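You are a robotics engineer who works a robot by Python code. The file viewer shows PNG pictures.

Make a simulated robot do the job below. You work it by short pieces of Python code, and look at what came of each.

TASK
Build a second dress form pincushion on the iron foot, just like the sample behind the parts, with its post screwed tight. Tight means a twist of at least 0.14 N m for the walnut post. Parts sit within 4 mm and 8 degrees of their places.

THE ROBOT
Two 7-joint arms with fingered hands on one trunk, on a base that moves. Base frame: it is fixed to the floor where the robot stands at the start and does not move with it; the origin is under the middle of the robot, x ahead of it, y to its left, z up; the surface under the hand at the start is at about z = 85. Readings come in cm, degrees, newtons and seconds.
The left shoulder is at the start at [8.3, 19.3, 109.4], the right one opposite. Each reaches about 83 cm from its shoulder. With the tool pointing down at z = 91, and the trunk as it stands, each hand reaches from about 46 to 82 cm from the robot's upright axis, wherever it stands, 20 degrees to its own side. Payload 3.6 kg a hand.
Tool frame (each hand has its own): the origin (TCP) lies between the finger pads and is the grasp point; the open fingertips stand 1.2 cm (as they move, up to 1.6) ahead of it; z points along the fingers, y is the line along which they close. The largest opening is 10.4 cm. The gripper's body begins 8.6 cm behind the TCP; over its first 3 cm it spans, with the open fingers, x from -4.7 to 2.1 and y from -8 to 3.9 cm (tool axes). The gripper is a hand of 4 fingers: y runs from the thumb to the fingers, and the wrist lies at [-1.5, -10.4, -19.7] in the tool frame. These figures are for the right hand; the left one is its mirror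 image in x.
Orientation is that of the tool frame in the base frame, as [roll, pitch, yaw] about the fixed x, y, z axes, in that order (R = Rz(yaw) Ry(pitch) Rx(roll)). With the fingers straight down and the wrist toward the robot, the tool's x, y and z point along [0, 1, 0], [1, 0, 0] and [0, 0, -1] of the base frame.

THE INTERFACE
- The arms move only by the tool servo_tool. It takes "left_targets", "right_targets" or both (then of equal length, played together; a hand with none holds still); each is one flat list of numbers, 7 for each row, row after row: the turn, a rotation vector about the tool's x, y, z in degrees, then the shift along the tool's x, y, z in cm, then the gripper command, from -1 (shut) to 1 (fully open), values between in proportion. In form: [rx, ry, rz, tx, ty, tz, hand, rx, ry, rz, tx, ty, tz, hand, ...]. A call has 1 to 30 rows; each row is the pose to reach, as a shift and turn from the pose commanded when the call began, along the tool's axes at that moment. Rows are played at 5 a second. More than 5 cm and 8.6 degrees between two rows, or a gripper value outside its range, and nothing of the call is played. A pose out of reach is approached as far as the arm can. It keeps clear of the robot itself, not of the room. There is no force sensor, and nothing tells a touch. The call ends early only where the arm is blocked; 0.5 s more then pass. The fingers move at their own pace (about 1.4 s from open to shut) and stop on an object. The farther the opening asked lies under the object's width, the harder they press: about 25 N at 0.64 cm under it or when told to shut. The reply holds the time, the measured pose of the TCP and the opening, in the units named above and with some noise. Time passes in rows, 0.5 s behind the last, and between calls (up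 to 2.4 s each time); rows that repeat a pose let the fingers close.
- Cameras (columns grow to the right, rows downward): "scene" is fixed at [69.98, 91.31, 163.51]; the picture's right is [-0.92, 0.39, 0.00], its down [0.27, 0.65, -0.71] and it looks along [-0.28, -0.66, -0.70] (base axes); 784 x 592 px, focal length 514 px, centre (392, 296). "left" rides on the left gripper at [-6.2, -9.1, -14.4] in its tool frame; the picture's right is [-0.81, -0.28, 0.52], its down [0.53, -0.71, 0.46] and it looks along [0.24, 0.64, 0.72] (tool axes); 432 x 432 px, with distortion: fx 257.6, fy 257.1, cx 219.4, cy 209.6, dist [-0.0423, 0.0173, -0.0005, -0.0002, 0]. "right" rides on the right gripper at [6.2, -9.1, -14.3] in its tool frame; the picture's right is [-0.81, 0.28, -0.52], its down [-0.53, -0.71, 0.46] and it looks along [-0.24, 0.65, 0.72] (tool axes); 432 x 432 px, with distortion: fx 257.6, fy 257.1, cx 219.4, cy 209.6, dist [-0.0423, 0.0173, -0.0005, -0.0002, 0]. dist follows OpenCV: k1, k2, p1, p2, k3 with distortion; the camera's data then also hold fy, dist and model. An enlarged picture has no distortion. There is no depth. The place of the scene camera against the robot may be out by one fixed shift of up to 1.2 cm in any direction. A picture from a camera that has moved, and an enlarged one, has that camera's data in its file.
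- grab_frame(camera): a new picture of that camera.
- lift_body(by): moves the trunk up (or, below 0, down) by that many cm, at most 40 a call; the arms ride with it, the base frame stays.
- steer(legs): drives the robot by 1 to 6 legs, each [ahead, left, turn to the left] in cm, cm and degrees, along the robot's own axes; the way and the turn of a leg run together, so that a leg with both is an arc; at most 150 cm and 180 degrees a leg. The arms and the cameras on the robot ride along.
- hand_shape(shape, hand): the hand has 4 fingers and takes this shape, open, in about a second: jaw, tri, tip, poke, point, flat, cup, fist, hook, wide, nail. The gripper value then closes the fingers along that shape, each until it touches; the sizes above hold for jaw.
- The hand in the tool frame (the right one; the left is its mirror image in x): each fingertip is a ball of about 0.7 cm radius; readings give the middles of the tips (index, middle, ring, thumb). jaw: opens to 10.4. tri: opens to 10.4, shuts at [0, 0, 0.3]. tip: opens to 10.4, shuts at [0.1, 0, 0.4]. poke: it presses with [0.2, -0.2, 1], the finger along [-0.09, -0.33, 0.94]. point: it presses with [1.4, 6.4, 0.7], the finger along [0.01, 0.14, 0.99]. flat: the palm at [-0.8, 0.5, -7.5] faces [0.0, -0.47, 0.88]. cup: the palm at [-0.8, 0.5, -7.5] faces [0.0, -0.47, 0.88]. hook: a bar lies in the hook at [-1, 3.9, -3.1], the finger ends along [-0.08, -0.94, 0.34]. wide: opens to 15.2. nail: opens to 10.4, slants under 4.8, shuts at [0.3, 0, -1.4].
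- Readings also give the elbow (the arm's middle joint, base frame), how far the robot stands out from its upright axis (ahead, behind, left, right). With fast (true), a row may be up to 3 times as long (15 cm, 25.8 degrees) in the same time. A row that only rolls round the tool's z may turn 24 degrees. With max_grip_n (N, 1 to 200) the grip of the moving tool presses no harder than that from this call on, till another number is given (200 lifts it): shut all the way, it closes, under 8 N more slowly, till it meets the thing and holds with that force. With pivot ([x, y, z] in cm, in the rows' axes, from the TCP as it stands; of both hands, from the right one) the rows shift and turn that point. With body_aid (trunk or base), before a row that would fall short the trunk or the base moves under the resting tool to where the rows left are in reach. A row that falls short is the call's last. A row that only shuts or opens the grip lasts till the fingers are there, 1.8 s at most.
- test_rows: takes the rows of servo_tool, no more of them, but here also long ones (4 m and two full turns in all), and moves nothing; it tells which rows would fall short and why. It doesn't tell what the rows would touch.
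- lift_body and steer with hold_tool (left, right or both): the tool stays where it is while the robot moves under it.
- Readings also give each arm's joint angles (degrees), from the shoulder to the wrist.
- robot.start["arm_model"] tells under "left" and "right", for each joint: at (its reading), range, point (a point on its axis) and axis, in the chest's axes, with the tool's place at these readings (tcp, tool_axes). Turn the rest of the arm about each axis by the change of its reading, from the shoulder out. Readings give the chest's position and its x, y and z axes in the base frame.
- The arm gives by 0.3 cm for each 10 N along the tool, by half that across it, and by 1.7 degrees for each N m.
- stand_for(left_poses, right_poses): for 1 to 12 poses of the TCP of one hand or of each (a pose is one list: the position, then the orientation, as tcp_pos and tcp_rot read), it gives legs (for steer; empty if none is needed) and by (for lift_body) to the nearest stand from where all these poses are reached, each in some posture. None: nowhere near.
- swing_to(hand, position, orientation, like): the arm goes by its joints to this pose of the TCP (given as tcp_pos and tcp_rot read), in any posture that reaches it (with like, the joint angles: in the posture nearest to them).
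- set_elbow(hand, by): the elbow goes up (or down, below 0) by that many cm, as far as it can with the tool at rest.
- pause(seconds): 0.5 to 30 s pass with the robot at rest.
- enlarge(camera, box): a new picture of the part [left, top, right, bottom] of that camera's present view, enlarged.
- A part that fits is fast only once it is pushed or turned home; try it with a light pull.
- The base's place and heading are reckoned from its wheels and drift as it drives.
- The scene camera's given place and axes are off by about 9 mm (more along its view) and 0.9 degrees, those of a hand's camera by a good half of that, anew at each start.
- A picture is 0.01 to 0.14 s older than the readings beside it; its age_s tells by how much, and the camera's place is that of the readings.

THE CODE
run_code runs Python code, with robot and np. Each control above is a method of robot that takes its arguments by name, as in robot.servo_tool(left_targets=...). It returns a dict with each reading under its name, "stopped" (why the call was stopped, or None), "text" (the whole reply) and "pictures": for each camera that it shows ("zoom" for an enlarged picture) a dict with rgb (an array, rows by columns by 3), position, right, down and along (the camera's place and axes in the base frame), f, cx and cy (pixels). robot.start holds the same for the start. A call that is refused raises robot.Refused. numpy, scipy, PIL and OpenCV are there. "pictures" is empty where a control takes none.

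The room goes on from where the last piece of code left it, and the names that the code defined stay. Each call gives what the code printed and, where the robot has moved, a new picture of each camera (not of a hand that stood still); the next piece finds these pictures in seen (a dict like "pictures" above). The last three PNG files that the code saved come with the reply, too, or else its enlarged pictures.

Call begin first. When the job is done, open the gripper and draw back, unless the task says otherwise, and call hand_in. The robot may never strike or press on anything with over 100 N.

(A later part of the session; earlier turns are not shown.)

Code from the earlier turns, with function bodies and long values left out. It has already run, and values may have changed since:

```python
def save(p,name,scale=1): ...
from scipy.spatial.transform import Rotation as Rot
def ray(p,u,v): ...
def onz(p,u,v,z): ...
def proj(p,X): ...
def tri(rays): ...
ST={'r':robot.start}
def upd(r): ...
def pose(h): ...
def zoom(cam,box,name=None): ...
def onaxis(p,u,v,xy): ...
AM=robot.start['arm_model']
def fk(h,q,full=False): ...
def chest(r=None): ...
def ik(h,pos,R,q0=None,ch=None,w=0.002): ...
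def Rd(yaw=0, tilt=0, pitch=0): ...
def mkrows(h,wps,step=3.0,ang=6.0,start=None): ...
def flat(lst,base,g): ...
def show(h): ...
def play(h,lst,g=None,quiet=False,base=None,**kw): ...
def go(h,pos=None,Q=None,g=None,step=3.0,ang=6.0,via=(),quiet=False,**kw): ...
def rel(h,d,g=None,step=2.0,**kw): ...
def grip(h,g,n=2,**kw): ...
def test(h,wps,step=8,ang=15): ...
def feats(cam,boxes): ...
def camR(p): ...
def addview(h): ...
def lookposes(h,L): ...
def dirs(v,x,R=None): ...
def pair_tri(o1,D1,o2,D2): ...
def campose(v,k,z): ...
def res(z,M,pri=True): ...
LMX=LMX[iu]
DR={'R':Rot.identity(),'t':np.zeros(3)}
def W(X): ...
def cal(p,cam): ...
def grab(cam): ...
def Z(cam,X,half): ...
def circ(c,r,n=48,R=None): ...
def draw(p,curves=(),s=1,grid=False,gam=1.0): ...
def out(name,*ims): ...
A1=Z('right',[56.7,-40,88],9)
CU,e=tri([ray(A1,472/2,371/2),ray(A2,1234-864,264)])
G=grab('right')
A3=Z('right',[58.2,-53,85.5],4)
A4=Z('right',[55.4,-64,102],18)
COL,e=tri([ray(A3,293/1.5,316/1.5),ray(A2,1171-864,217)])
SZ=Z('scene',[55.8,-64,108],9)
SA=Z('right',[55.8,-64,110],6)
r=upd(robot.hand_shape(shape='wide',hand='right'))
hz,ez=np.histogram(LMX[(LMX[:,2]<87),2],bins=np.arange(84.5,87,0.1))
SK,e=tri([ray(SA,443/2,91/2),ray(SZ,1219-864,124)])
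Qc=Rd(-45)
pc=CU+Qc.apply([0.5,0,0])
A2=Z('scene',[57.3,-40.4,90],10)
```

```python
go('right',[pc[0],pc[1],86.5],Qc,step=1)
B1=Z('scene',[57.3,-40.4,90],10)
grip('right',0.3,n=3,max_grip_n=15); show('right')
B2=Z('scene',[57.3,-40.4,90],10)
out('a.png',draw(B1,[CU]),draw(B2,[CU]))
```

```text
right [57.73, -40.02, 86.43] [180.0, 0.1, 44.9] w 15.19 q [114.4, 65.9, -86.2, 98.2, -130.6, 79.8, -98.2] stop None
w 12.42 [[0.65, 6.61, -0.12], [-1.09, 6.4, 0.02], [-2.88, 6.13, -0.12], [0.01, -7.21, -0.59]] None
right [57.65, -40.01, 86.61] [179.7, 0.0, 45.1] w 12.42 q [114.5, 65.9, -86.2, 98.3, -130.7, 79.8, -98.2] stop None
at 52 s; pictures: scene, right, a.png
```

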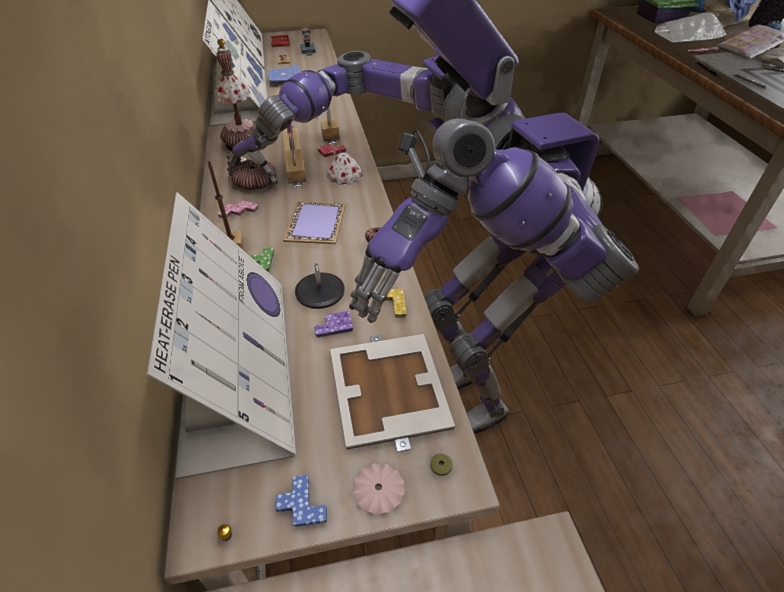

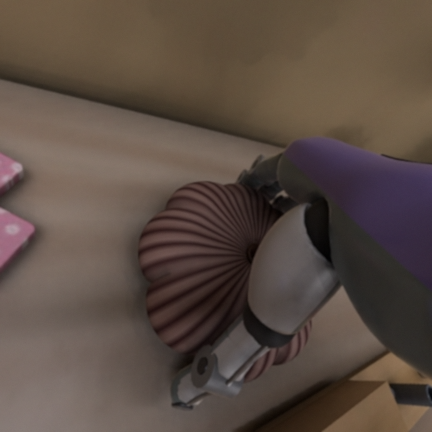

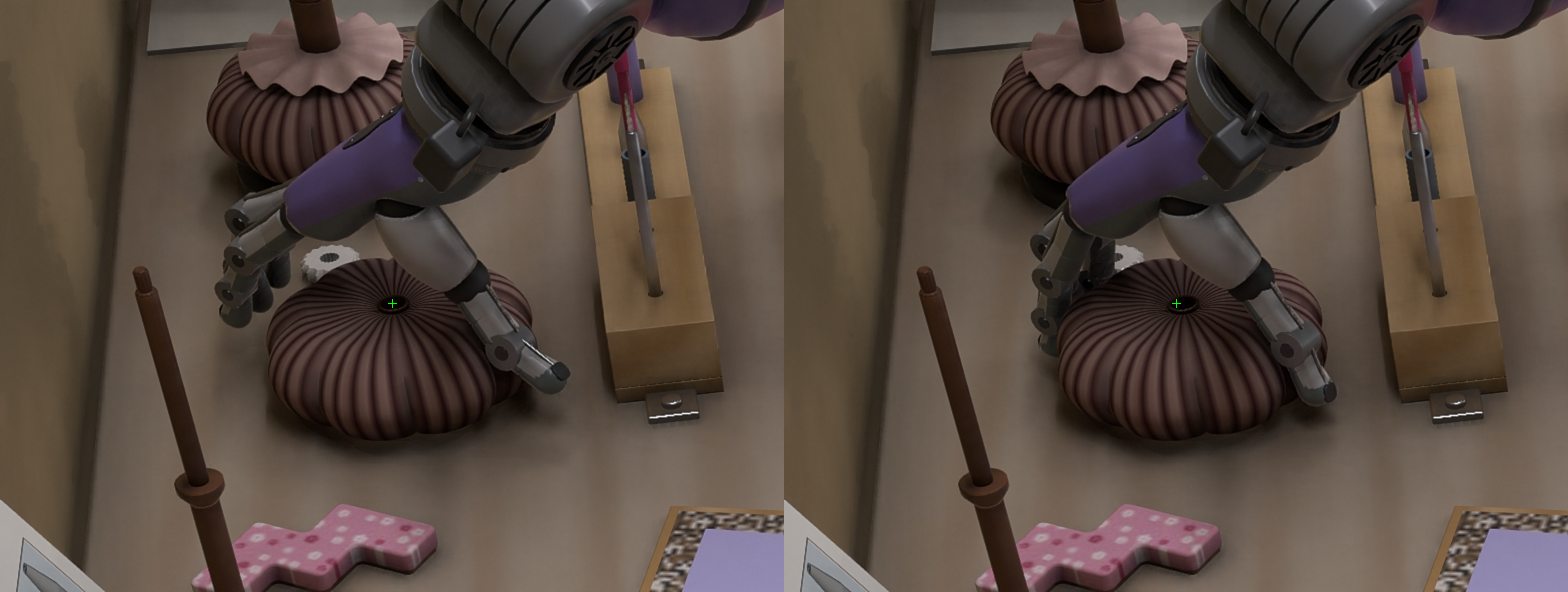

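```python
def T(h,X): p,Q=pose(h); return p+Q.apply(X)
def Ti(h,X): p,Q=pose(h); return Q.inv().apply(np.array(X)-p)
C0=Z('right',CU,7)
hin=Ti('right',CU);print(hin)
rel('right',[0,0,3],step=0.8)
C1=Z('right',T('right',hin),7);B2=Z('scene',T('right',hin),10)
out('a.png',draw(C0,[CU]),draw(C1,[T('right',hin)]),draw(B2,[T('right',hin)]))
print(ST['r']['right_fingertips'])
```

```text
[-0.49  0.08 -2.99]
right [57.8, -40.05, 89.4] [179.9, 0.0, 45.1] w 11.8 q [117.1, 66.1, -84.3, 98.3, -128.4, 83.0, -100.8] stop None
[[0.75, 6.27, 0.03], [-1.13, 6.22, 0.22], [-2.66, 5.94, -0.07], [0.07, -6.85, -0.43]]
at 53 s; pictures: scene, right, a.png
```

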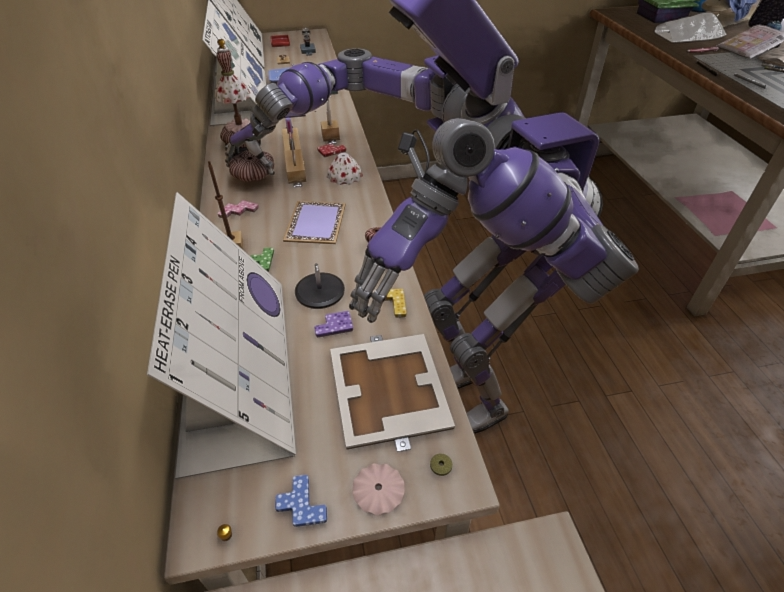

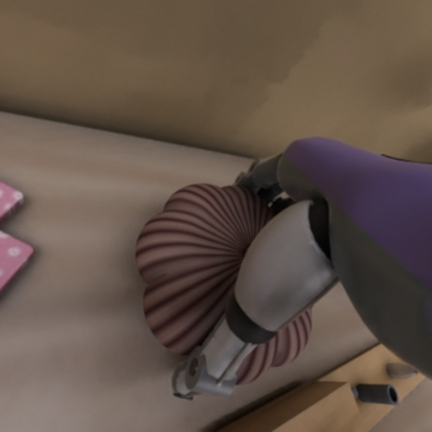

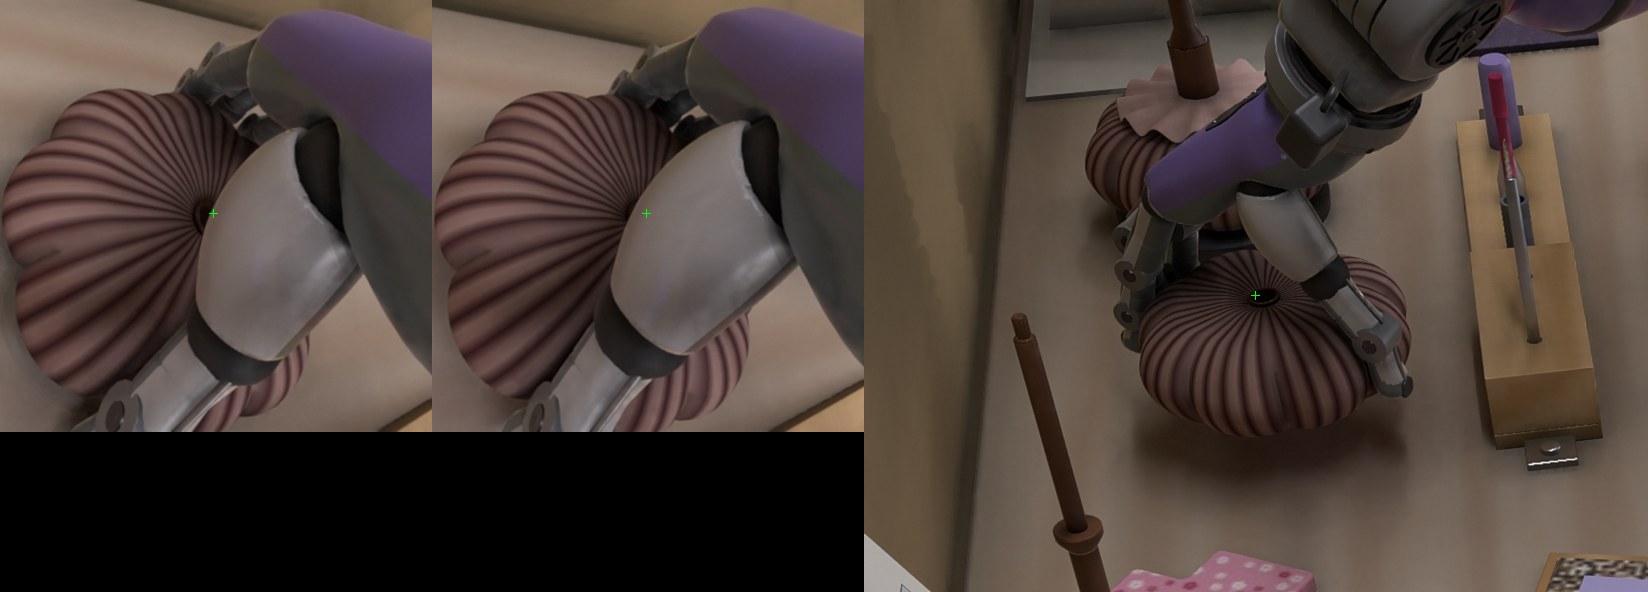

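```python
rel('right',[0,0,14],step=2)
print(ST['r']['right_fingertips'])
go('right',[50,-14,106],Rd(10),step=2.5,ang=5)
print(ST['r']['right_fingertips'])
CT={}
for h in ('left','right'):
    g=grab(h);p,Q=pose(h); CT[h]=(Q.inv().apply(g['position']-p),Q.inv()*camR(g)); print(CT[h][0],CT[h][1].as_matrix().T)
HS=np.array([[0.6,6,0.3,1],[-1.1,6,.3,1],[-2.8,6,0,1],[0,-6,0.2,1],[0.6,6,-4,1.5],[-3,6,-4,1.5],[0.5,4,-8,2],[-3,4,-8,2],[0,-5,-3.5,1.3],[0,-3.5,-8,2.3],[-1,0,-10,3.5],[-1.3,-3,-12.5,4],[-1.5,-6.5,-15,4.8],[-1.5,-10.4,-19.7,6],[6.2,-9.1,-14.3,3]])
def spheres(h,p,Q,q=None,ch=None):
    s=HS.copy()
    if h=='left': s[:,0]*=-1
    s[:,:3]=p+Q.apply(s[:,:3])
    if q is not None:
        c,C=ch or chest(); pts=fk(h,q,True)[2]; el=c+C@pts[3]; w=s[13,:3]
        s=np.vstack([s]+[np.r_[w+(el-w)*t,6] for t in (.25,.5,.75,1)])
    return s
def sdist(a,b): return (np.linalg.norm(a[:,None,:3]-b[None,:,:3],axis=2)-a[:,None,3]-b[None,:,3]).min()
BB=np.array([60.5,5,85.3]);Bu=np.array([7.9,41.2,0]);Bu/=np.linalg.norm(Bu);Bv=np.array([14.7,-2.8,26.1]);Bv/=np.linalg.norm(Bv)
def envdist(s):
    X=DR['R'].inv().apply(s[:,:3]-DR['t']); d=X-BB
    a=np.clip(d@Bu,0,42);b=np.clip(d@Bv,0,30.2); db=np.linalg.norm(d-a[:,None]*Bu-b[:,None]*Bv,axis=1)-s[:,3]
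    n=np.array([Bu[1],-Bu[0],0]); depth=(X-np.array([41.9,66.6,0]))@n
    dt=np.hypot(np.maximum(-depth,0),np.maximum(X[:,2]-86.4,0))-s[:,3]
    dw=49-depth-s[:,3]
    return min(db.min(),dt.min(),dw.min())
def lookpose(h,campos,target,uv,roll):
    # tool pose that puts the camera at campos with target at pixel uv; roll about the line of sight
    d=np.array(target,float)-campos;d/=np.linalg.norm(d)
    x=np.cross(d,[0,0,1]);x/=np.linalg.norm(x);y=np.cross(d,x)
    Rl=Rot.from_matrix(np.array([x,y,d]).T)*Rot.from_euler('z',roll,degrees=True)
    v=np.array([(uv[0]-219.4)/257.6,(uv[1]-209.6)/257.6,1]);v/=np.linalg.norm(v);ax=np.cross(v,[0,0,1]);Rv=Rot.from_rotvec(ax/np.linalg.norm(ax)*np.arccos(v[2]))
    Rc=Rl*Rv; Q=Rc*CT[h][1].inv(); return campos-Q.apply(CT[h][0]),Q
def findlook(h,target,az,el,dist,avoid,N=300,seed=0):
    rng=np.random.default_rng(seed);res_=[]
    for _ in range(N):
        a=rng.uniform(*az);e=rng.uniform(*el);d=rng.uniform(*dist)
        cp=np.array(target)+d*np.array([np.cos(np.radians(a))*np.cos(np.radians(e)),np.sin(np.radians(a))*np.cos(np.radians(e)),np.sin(np.radians(e))])
        u=rng.uniform(280,360);v=rng.uniform(90,300)
        if h=='right': u=438-u
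        p,Q=lookpose(h,cp,target,(u,v),rng.uniform(-80,80))
        s=spheres(h,p,Q)
        if envdist(s)<3 or sdist(s,avoid)<3: continue
        q,err=ik(h,p,Q); rg=np.array(AM[h]['range']); mar=min((q-rg[:,0]).min(),(rg[:,1]-q).min())
        if err>0.1 or mar<5: continue
        s=spheres(h,p,Q,q); c,C=chest()
        body=np.array([np.r_[c+C@np.array(o),r_] for o,r_ in [([2,0,0],12),([2,0,-14],12),([4,0,18],11)]])
        sc=min(envdist(s),sdist(s,avoid),sdist(s[:15],body),mar/3)
        res_.append((sc,p,Q,q,a,e,d,u,v))
    res_.sort(key=lambda x:-x[0])
    for r_ in res_[:5]: print(round(r_[0],1),r_[1],r_[2].as_euler('xyz',degrees=True),r_[3],np.array(r_[4:]))
    return res_
FT=np.array([53.2,10.0,93.1])
av=np.vstack([spheres('right',FT+[0,0,k],Rd(55)) for k in (-5,0,6)]+[np.r_[FT,7]])
LK=findlook('left',FT,(135,175),(10,25),(26,38),av,N=1500)
```

```text
right [57.62, -40.13, 103.39] [179.9, 0.0, 45.1] w 11.87 q [131.6, 62.6, -78.1, 93.1, -120.9, 97.9, -112.1] stop None
[[0.71, 6.15, -0.04], [-1.13, 6.22, 0.22], [-2.72, 5.87, 0.02], [0.09, -6.85, -0.44]]
right [50.18, -13.92, 106.04] [-179.9, -0.1, 99.7] w 11.87 q [134.0, 51.2, -72.0, 118.6, -102.0, 90.3, -123.4] stop None
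[[0.71, 6.15, -0.04], [-1.13, 6.22, 0.22], [-2.72, 5.87, 0.02], [0.09, -6.85, -0.44]]
[ -6.4   -9.47 -14.6 ] [[-0.81 -0.27  0.51]
 [ 0.53 -0.71  0.46]
 [ 0.24  0.65  0.72]]
[  6.28  -8.65 -14.04] [[-0.81  0.27 -0.51]
 [-0.53 -0.71  0.46]
 [-0.24  0.64  0.73]]
5.6 [47.87 27.68 98.82] [133.79  38.17  65.64] [107.5  102.75 -92.62 127.27  65.79  10.89  53.96] [135.2   21.43  33.52 355.84 285.39]
5.5 [43.42 27.8  98.53] [124.43  35.55  54.58] [104.81 107.9  -98.46 127.52  51.47  28.15  60.07] [138.35  14.85  37.13 317.81 278.05]
5.3 [46.3  28.17 96.83] [128.82  45.68  65.52] [ 111.76  104.27 -105.57  128.21   77.12   20.71   44.  ] [136.9   16.22  34.19 352.25 288.66]
5.3 [47.44 22.72 97.69] [121.2   16.15  48.98] [ 98.15  95.48 -91.36 125.55  62.17  28.42  29.32] [139.88  11.01  30.65 310.97 269.2 ]
5.3 [50.13 23.74 99.03] [128.67  23.91  58.77] [102.08  95.18 -87.03 127.38  87.24  13.52  17.53] [138.28  20.17  29.31 347.27 279.97]
at 58 s; pictures: scene, right
```

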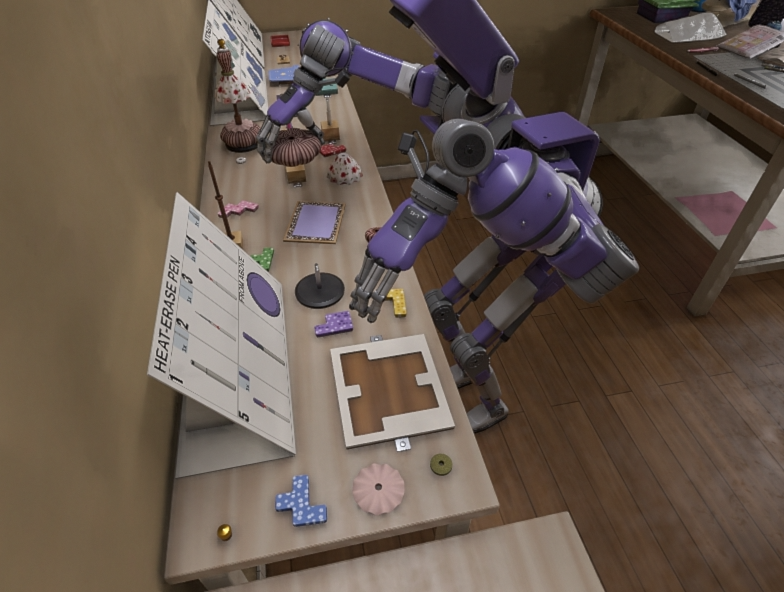

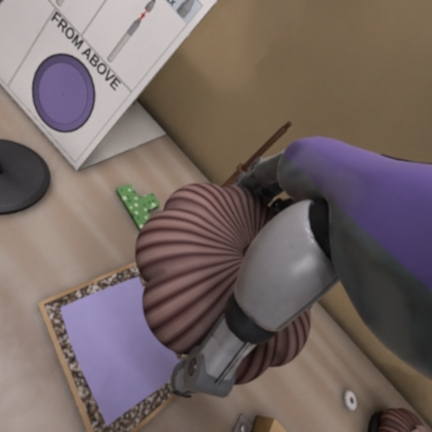

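```python
def other(h): return 'left' if h=='right' else 'right'
def check(h,wps,extra=None):
    q=np.array(ST['r'][h+'_joint angles']);o=other(h); so=spheres(o,*pose(o),ST['r'][o+'_joint angles']); de=do=dx=99;me=0;mm=999;rg=np.array(AM[h]['range'])
    for p,Q in mkrows(h,wps,4,8):
        q,e=ik(h,p,Q,q); s=spheres(h,p,Q,q); de=min(de,envdist(s));do=min(do,sdist(s,so));me=max(me,e);mm=min(mm,(q-rg[:,0]).min(),(rg[:,1]-q).min())
        if extra is not None: dx=min(dx,sdist(s,np.atleast_2d(extra)))
    print('env %.1f other %.1f extra %.1f ikerr %.2f margin %.0f'%(de,do,dx,me,mm),q.round())
OBS1=(LK[1][1],LK[1][2])
wp=[([46,32,108],OBS1[1]),OBS1]
check('left',wp);test('left',wp)
r=go('left',*OBS1,via=wp[:1])
upd(robot.pause(seconds=0.5))
F1=Z('left',FT-[0,0,3],7);F2=Z('scene',FT-[0,0,3],7)
out('a.png',draw(F1,s=2),draw(F2))
```

```text
env 7.0 other 36.5 extra 99.0 ikerr 0.00 margin 4 [ 166.  124. -138.  128.  147.  -22.  -43.]
7 every row is in reach
left fingertips at the last pose, as now bent (base frame): [[47.6, 27.6, 102.6], [48.5, 28.7, 101.7], [49.2, 30.1, 100.9], [39.1, 27.4, 94.5]]
left [43.4, 27.87, 98.6] [124.3, 35.7, 54.7] w 10.36 q [160.7, 121.3, -135.0, 127.7, 157.1, -20.4, -52.0] stop None
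at 62 s; pictures: scene, left, a.png
```

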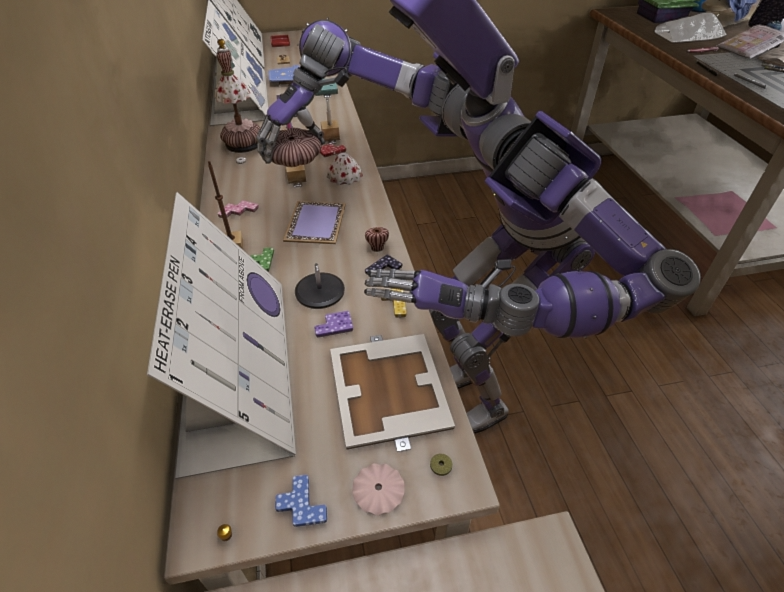

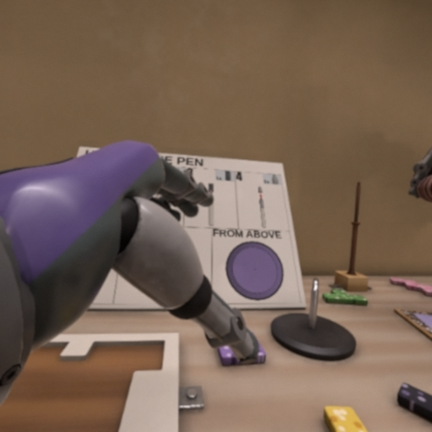

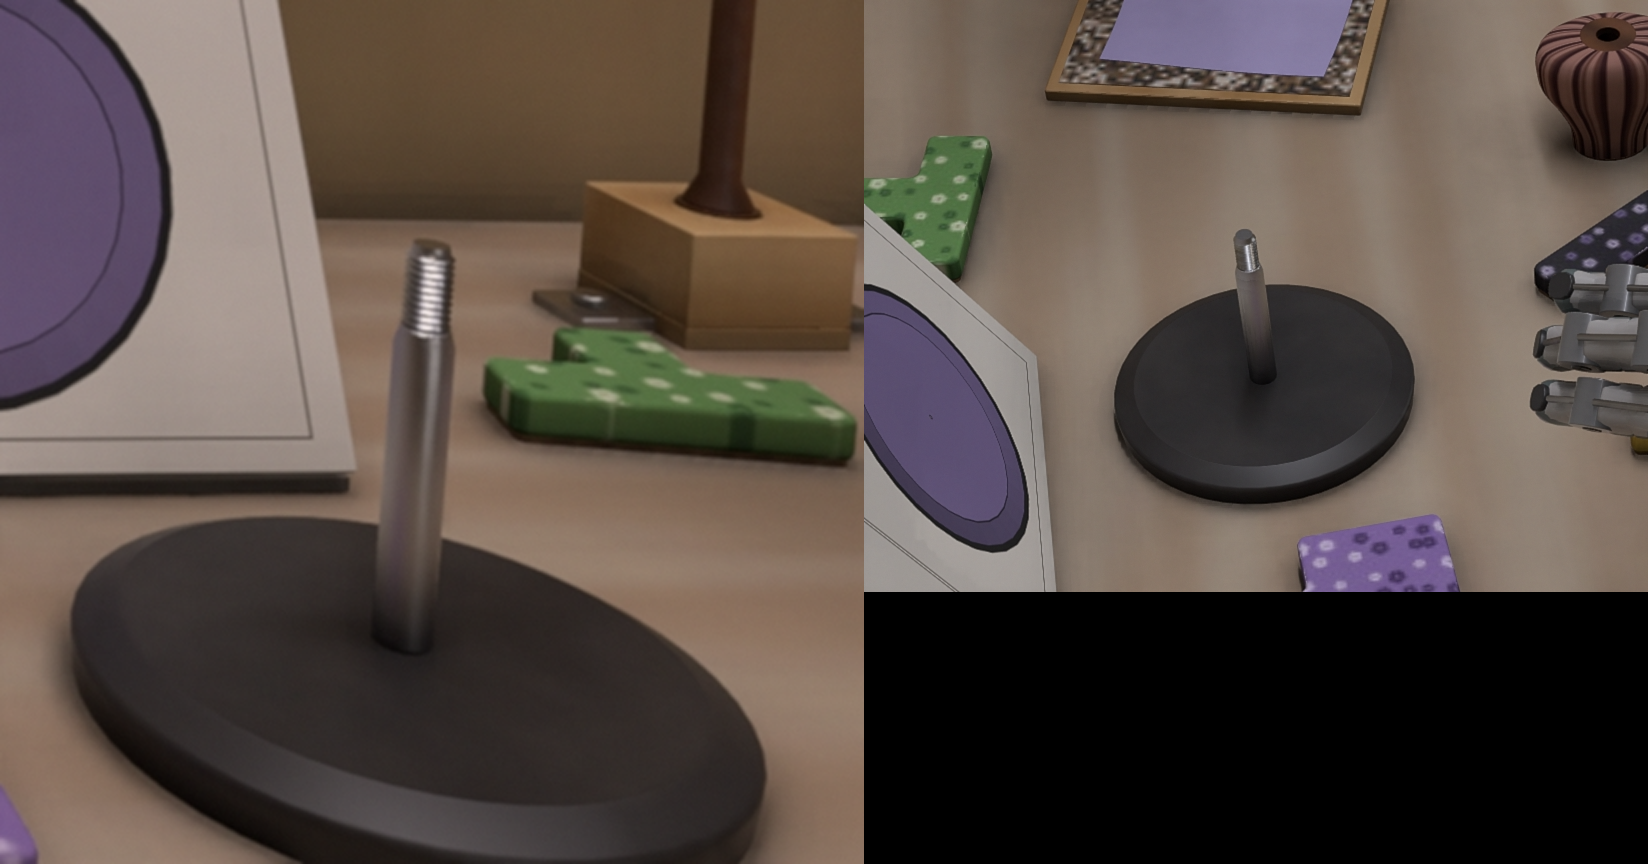

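```python
FT,e=tri([ray(F1,432/2,244/2),ray(F2,1245-864,236)]);print('stud top',FT,e)
FB,e=tri([ray(F1,403/2,641/2),ray(F2,1263-864,376)]);print('stud bottom',FB,e)
print('shoulder',onaxis(F1,424/2,332/2,FT)[0])
Qp=Rd(52)
wp=[([FT[0],FT[1]-1,115],Qp)]
check('right',wp);test('right',wp)
go('right',*wp[0],step=2.5,ang=5);upd(robot.pause(seconds=0.5))
X=T('right',[-0.5,0,-1])
G1=Z('left',X,8);G2=Z('scene',X,8)
out('a.png',draw(G1,s=2,gam=0.7),draw(G2,gam=0.7));print(ST['r']['right_fingertips'])
```

```text
stud top [53.32 10.13 93.13] [0.0502495329193879, 0.05024953291939435]
stud bottom [53.35 10.04 86.33] [0.04026116872253261, 0.04026116872254152]
shoulder [53.31 10.11 91.67]
env 13.6 other 18.0 extra 99.0 ikerr 0.00 margin 9 [ 140.   11.  -67.   77.  -90.   84. -163.]
4 every row is in reach
right fingertips at the last pose, as now bent (base frame): [[56.5, 14.5, 114.9], [57.8, 13.3, 114.6], [58.9, 12.1, 114.8], [48.8, 3.6, 115.3]]
right [53.15, 8.96, 114.9] [-179.9, 0.4, 142.0] w 11.56 q [139.4, 11.7, -66.4, 77.5, -90.5, 84.2, -162.4] stop None
[[0.71, 6.32, 0.02], [-1.13, 6.09, 0.33], [-2.85, 5.95, 0.11], [0.03, -7.12, -0.37]]
at 65 s; pictures: scene, right, a.png
```

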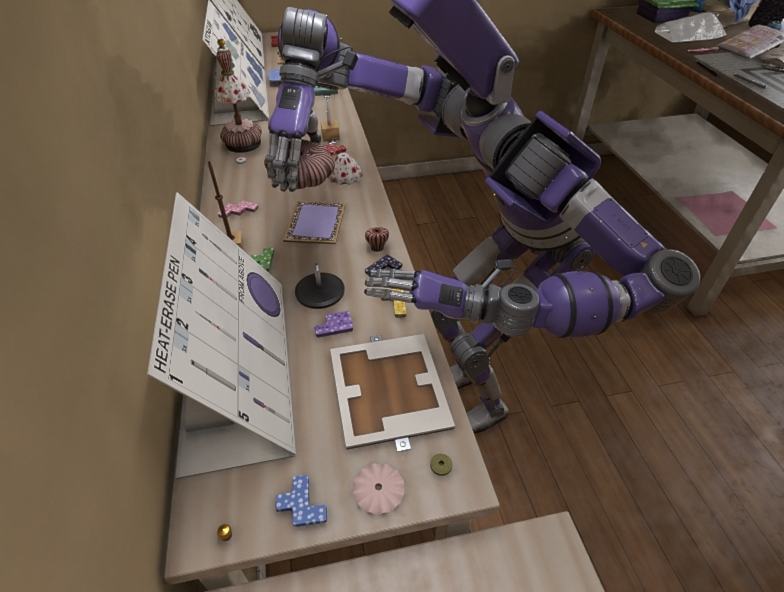

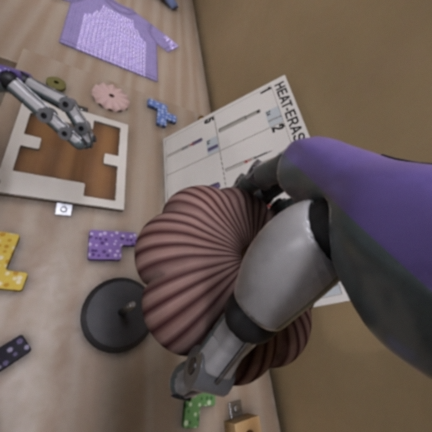

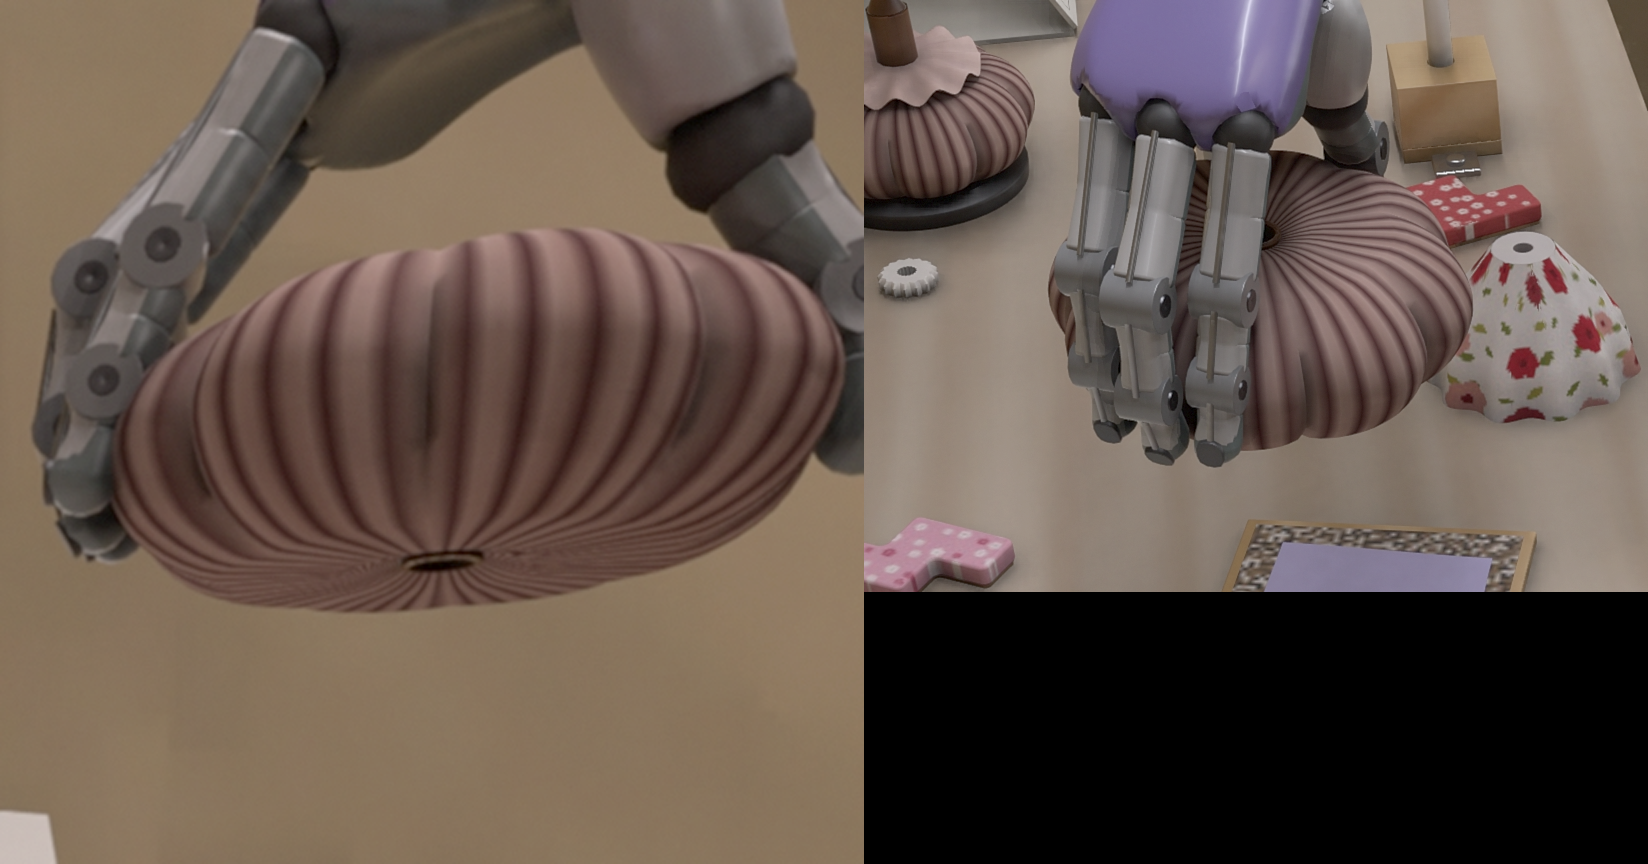

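```python
def tray(P,u,v,ps):
    o,d=ray(P,u,v);p,Q=ps; return Q.inv().apply(o-p),Q.inv().apply(d)
ps1=pose('right'); rb=[tray(G1,442/2,561/2,ps1)]
go('right',[FT[0]-1,FT[1]-3,115],Rd(-12),step=2.5,ang=4);upd(robot.pause(seconds=0.5));ps2=pose('right')
X=T('right',[-0.5,0,-1])
G3=Z('left',X,8);G4=Z('scene',X,8);G5=Z('right',T('right',[-0.5,0,-3]),5)
out('a.png',draw(G3,s=2,gam=0.7),draw(G4,gam=0.7));out('b.png',draw(G5,s=2,gam=0.7));print(ST['r']['right_fingertips'])
```

```text
right [52.24, 7.52, 115.15] [-179.8, -0.2, 78.4] w 11.55 q [151.5, 4.2, -79.5, 79.6, -101.0, 104.7, -97.0] stop None
[[0.71, 6.32, 0.02], [-1.13, 6.09, 0.33], [-2.85, 5.95, 0.11], [0.03, -7.12, -0.37]]
at 69 s; pictures: scene, right, a.png, b.png
```

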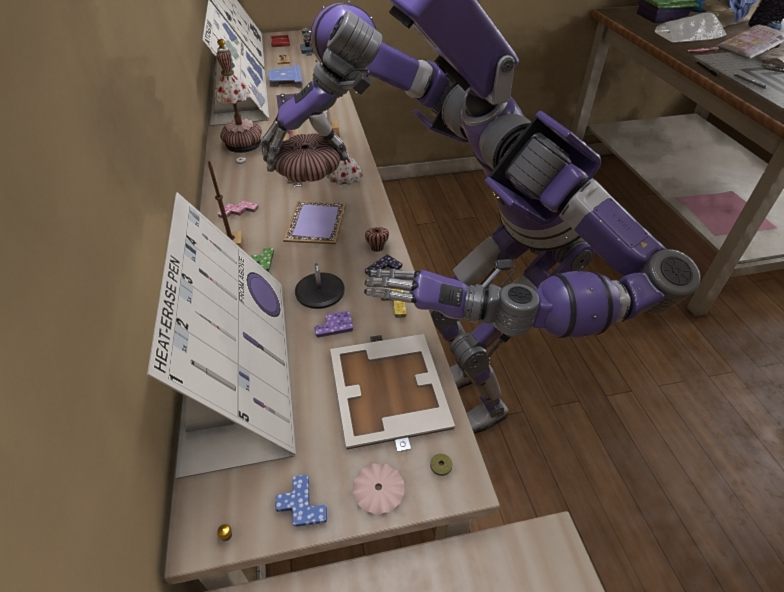

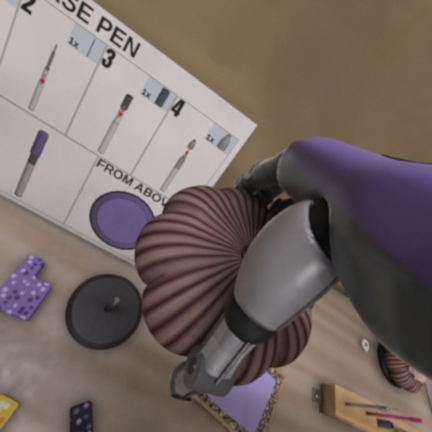

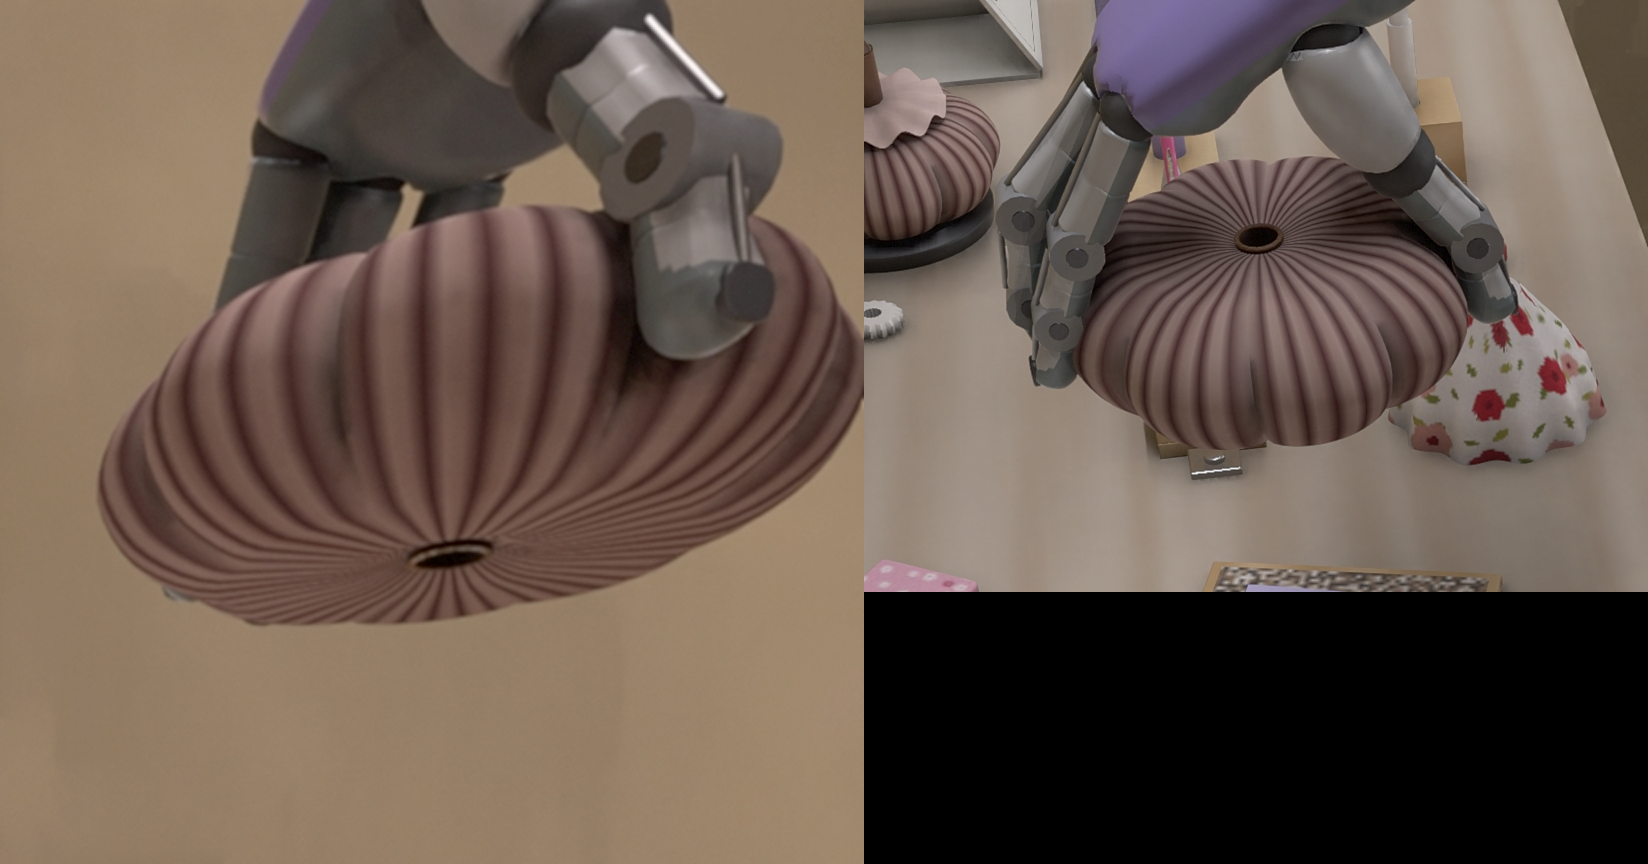

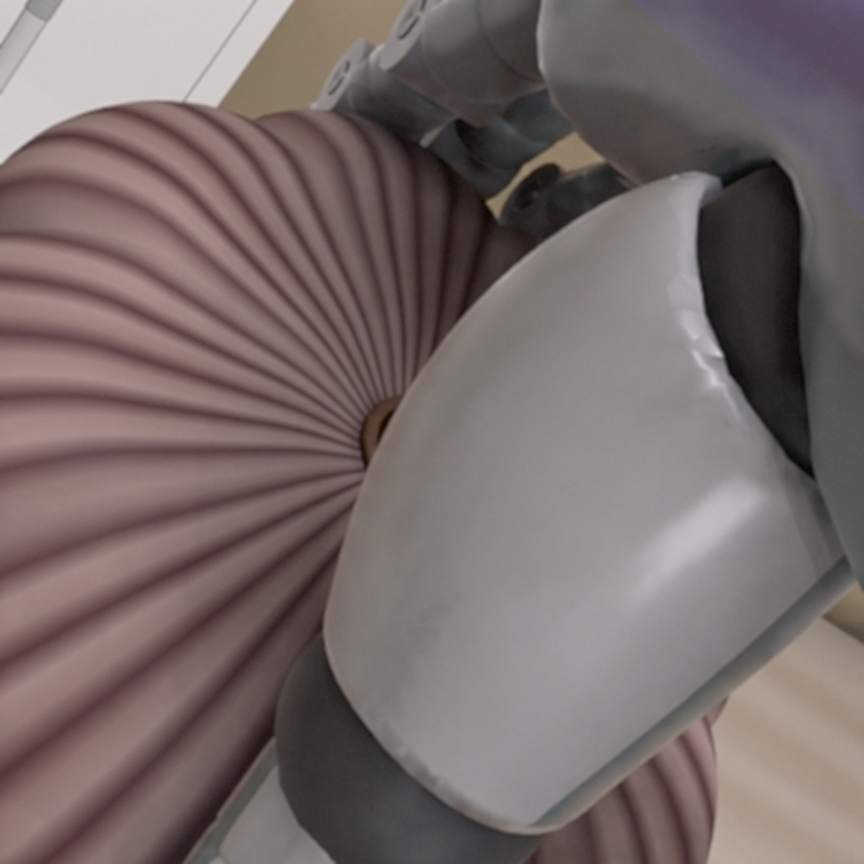

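```python
rb.append(tray(G3,451/2,555/2,ps2))
hb,e=tri(rb);print('bottom',hb,e)
ht,e=tri([tray(G4,1259-864,238,ps2),tray(G5,410/2,444/2,ps2),tray(G2,1254-864,233,ps1)]);print('top',ht,e)
ax=(hb-ht);print(np.linalg.norm(ax));ax/=np.linalg.norm(ax);print(np.degrees(ax))
def align(Q,axdown):
    a=Q.apply(axdown);v=np.cross(a,[0,0,-1]);s=np.linalg.norm(v)
    return Rot.from_rotvec(v/s*np.arcsin(s))*Q if s>1e-9 else Q
Qi=align(Rd(52),ax)
def put(h,Q,pt,X,**kw): return go(h,np.array(X)-Q.apply(pt),Q,**kw)
put('right',Qi,hb,FT+[0,0,12],step=2.5,ang=4)
put('right',Qi,hb,FT+[0,0,1.0],step=1.5)
upd(robot.pause(seconds=0.5))
print(T('right',hb)-FT,T('right',ht)-FT,ST['r']['right_fingertips'])
G1=Z('left',FT+[0,0,2],8);G2=Z('scene',FT+[0,0,2],8)
cv=[np.array([FT-[0,0,7],FT+[0,0,7]]),T('right',hb),T('right',ht)]
out('a.png',draw(G1,cv,s=2,gam=0.7),draw(G2,cv,gam=0.7))
```

```text
bottom [-0.85 -0.46  1.32] [0.04794595851011208, 0.04794595851011399]
top [-0.4  -0.3  -2.93] [0.024015308692305982, 0.0408570760047287, 0.03690578928966558]
4.275356430908284
[-6.05 -2.27 56.93]
right [52.89, 10.89, 106.58] [177.4, -5.9, 141.9] w 11.55 q [129.6, 16.0, -70.8, 87.9, -93.7, 72.5, -155.8] stop None
right [53.14, 10.78, 95.32] [177.9, -6.0, 142.2] w 11.52 q [118.8, 18.7, -77.0, 93.8, -103.3, 63.8, -154.4] stop None
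[ 0.1  -0.1   0.74] [ 0.11 -0.08  5.01] [[0.69, 6.27, 0.09], [-1.13, 6.09, 0.33], [-2.85, 5.95, 0.11], [0.03, -7.12, -0.37]]
at 75 s; pictures: scene, right, a.png
```

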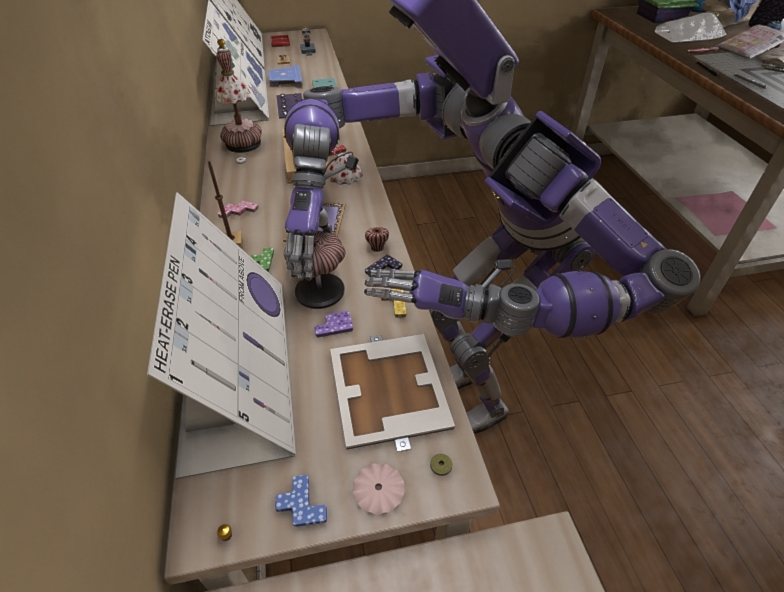

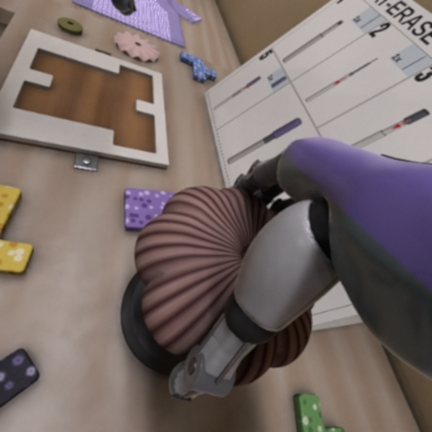

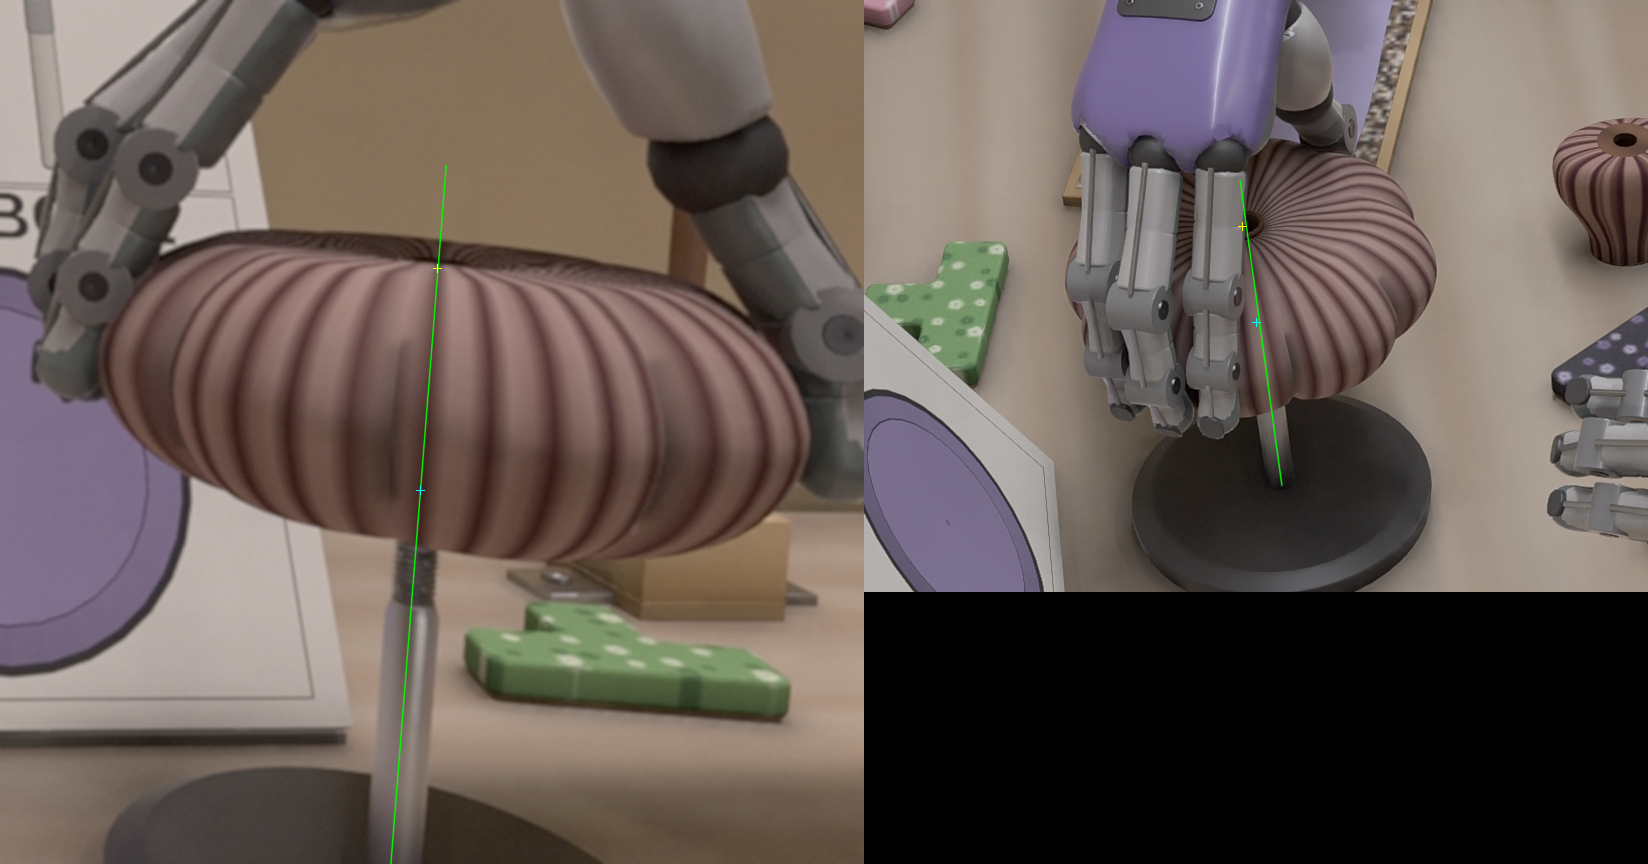

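```python
def avg(h,n=4):
    P=[];Qs=[]
    for i in range(n):
        upd(robot.pause(seconds=0.5));p,Q=pose(h);P.append(p);Qs.append(Q)
    p=np.mean(P,0);Q=Rot.concatenate(Qs).mean()
    ST['r']=dict(ST['r']);ST['r'][h+'_tcp_pos']=list(p.round(3));ST['r'][h+'_tcp_rot']=list(Q.as_euler('xyz',degrees=True).round(3))
    return np.std(P,0)
print(avg('right',6)); d=FT-T('right',hb);print(d)
rel('right',[d[0],d[1],0])
rel('right',[0,0,-2.0],step=0.3)
print(T('right',hb)-FT,T('right',ht)-FT,ST['r']['right_fingertips'])
G1=Z('left',FT+[0,0,0],8);G2=Z('scene',FT+[0,0,0],8)
cv=[np.array([FT-[0,0,7],FT+[0,0,7]]),T('right',hb),T('right',ht)]
out('a.png',draw(G1,cv,s=2,gam=0.7),draw(G2,cv,gam=0.7))
```

```text
[0. 0. 0.]
[-0.1   0.1  -0.75]
right [52.98, 10.78, 95.35] [177.9, -6.0, 142.2] w 11.52 q [118.8, 18.7, -77.1, 94.1, -103.5, 63.8, -154.1] stop None
right [52.94, 10.76, 93.36] [177.9, -6.0, 142.2] w 11.52 q [116.9, 19.0, -78.2, 94.5, -105.4, 62.2, -153.9] stop None
[-0.08 -0.13 -1.18] [-0.07 -0.11  3.09] [[0.69, 6.27, 0.09], [-1.13, 6.09, 0.33], [-2.85, 5.95, 0.11], [0.03, -7.12, -0.37]]
at 80 s; pictures: scene, right, a.png
```

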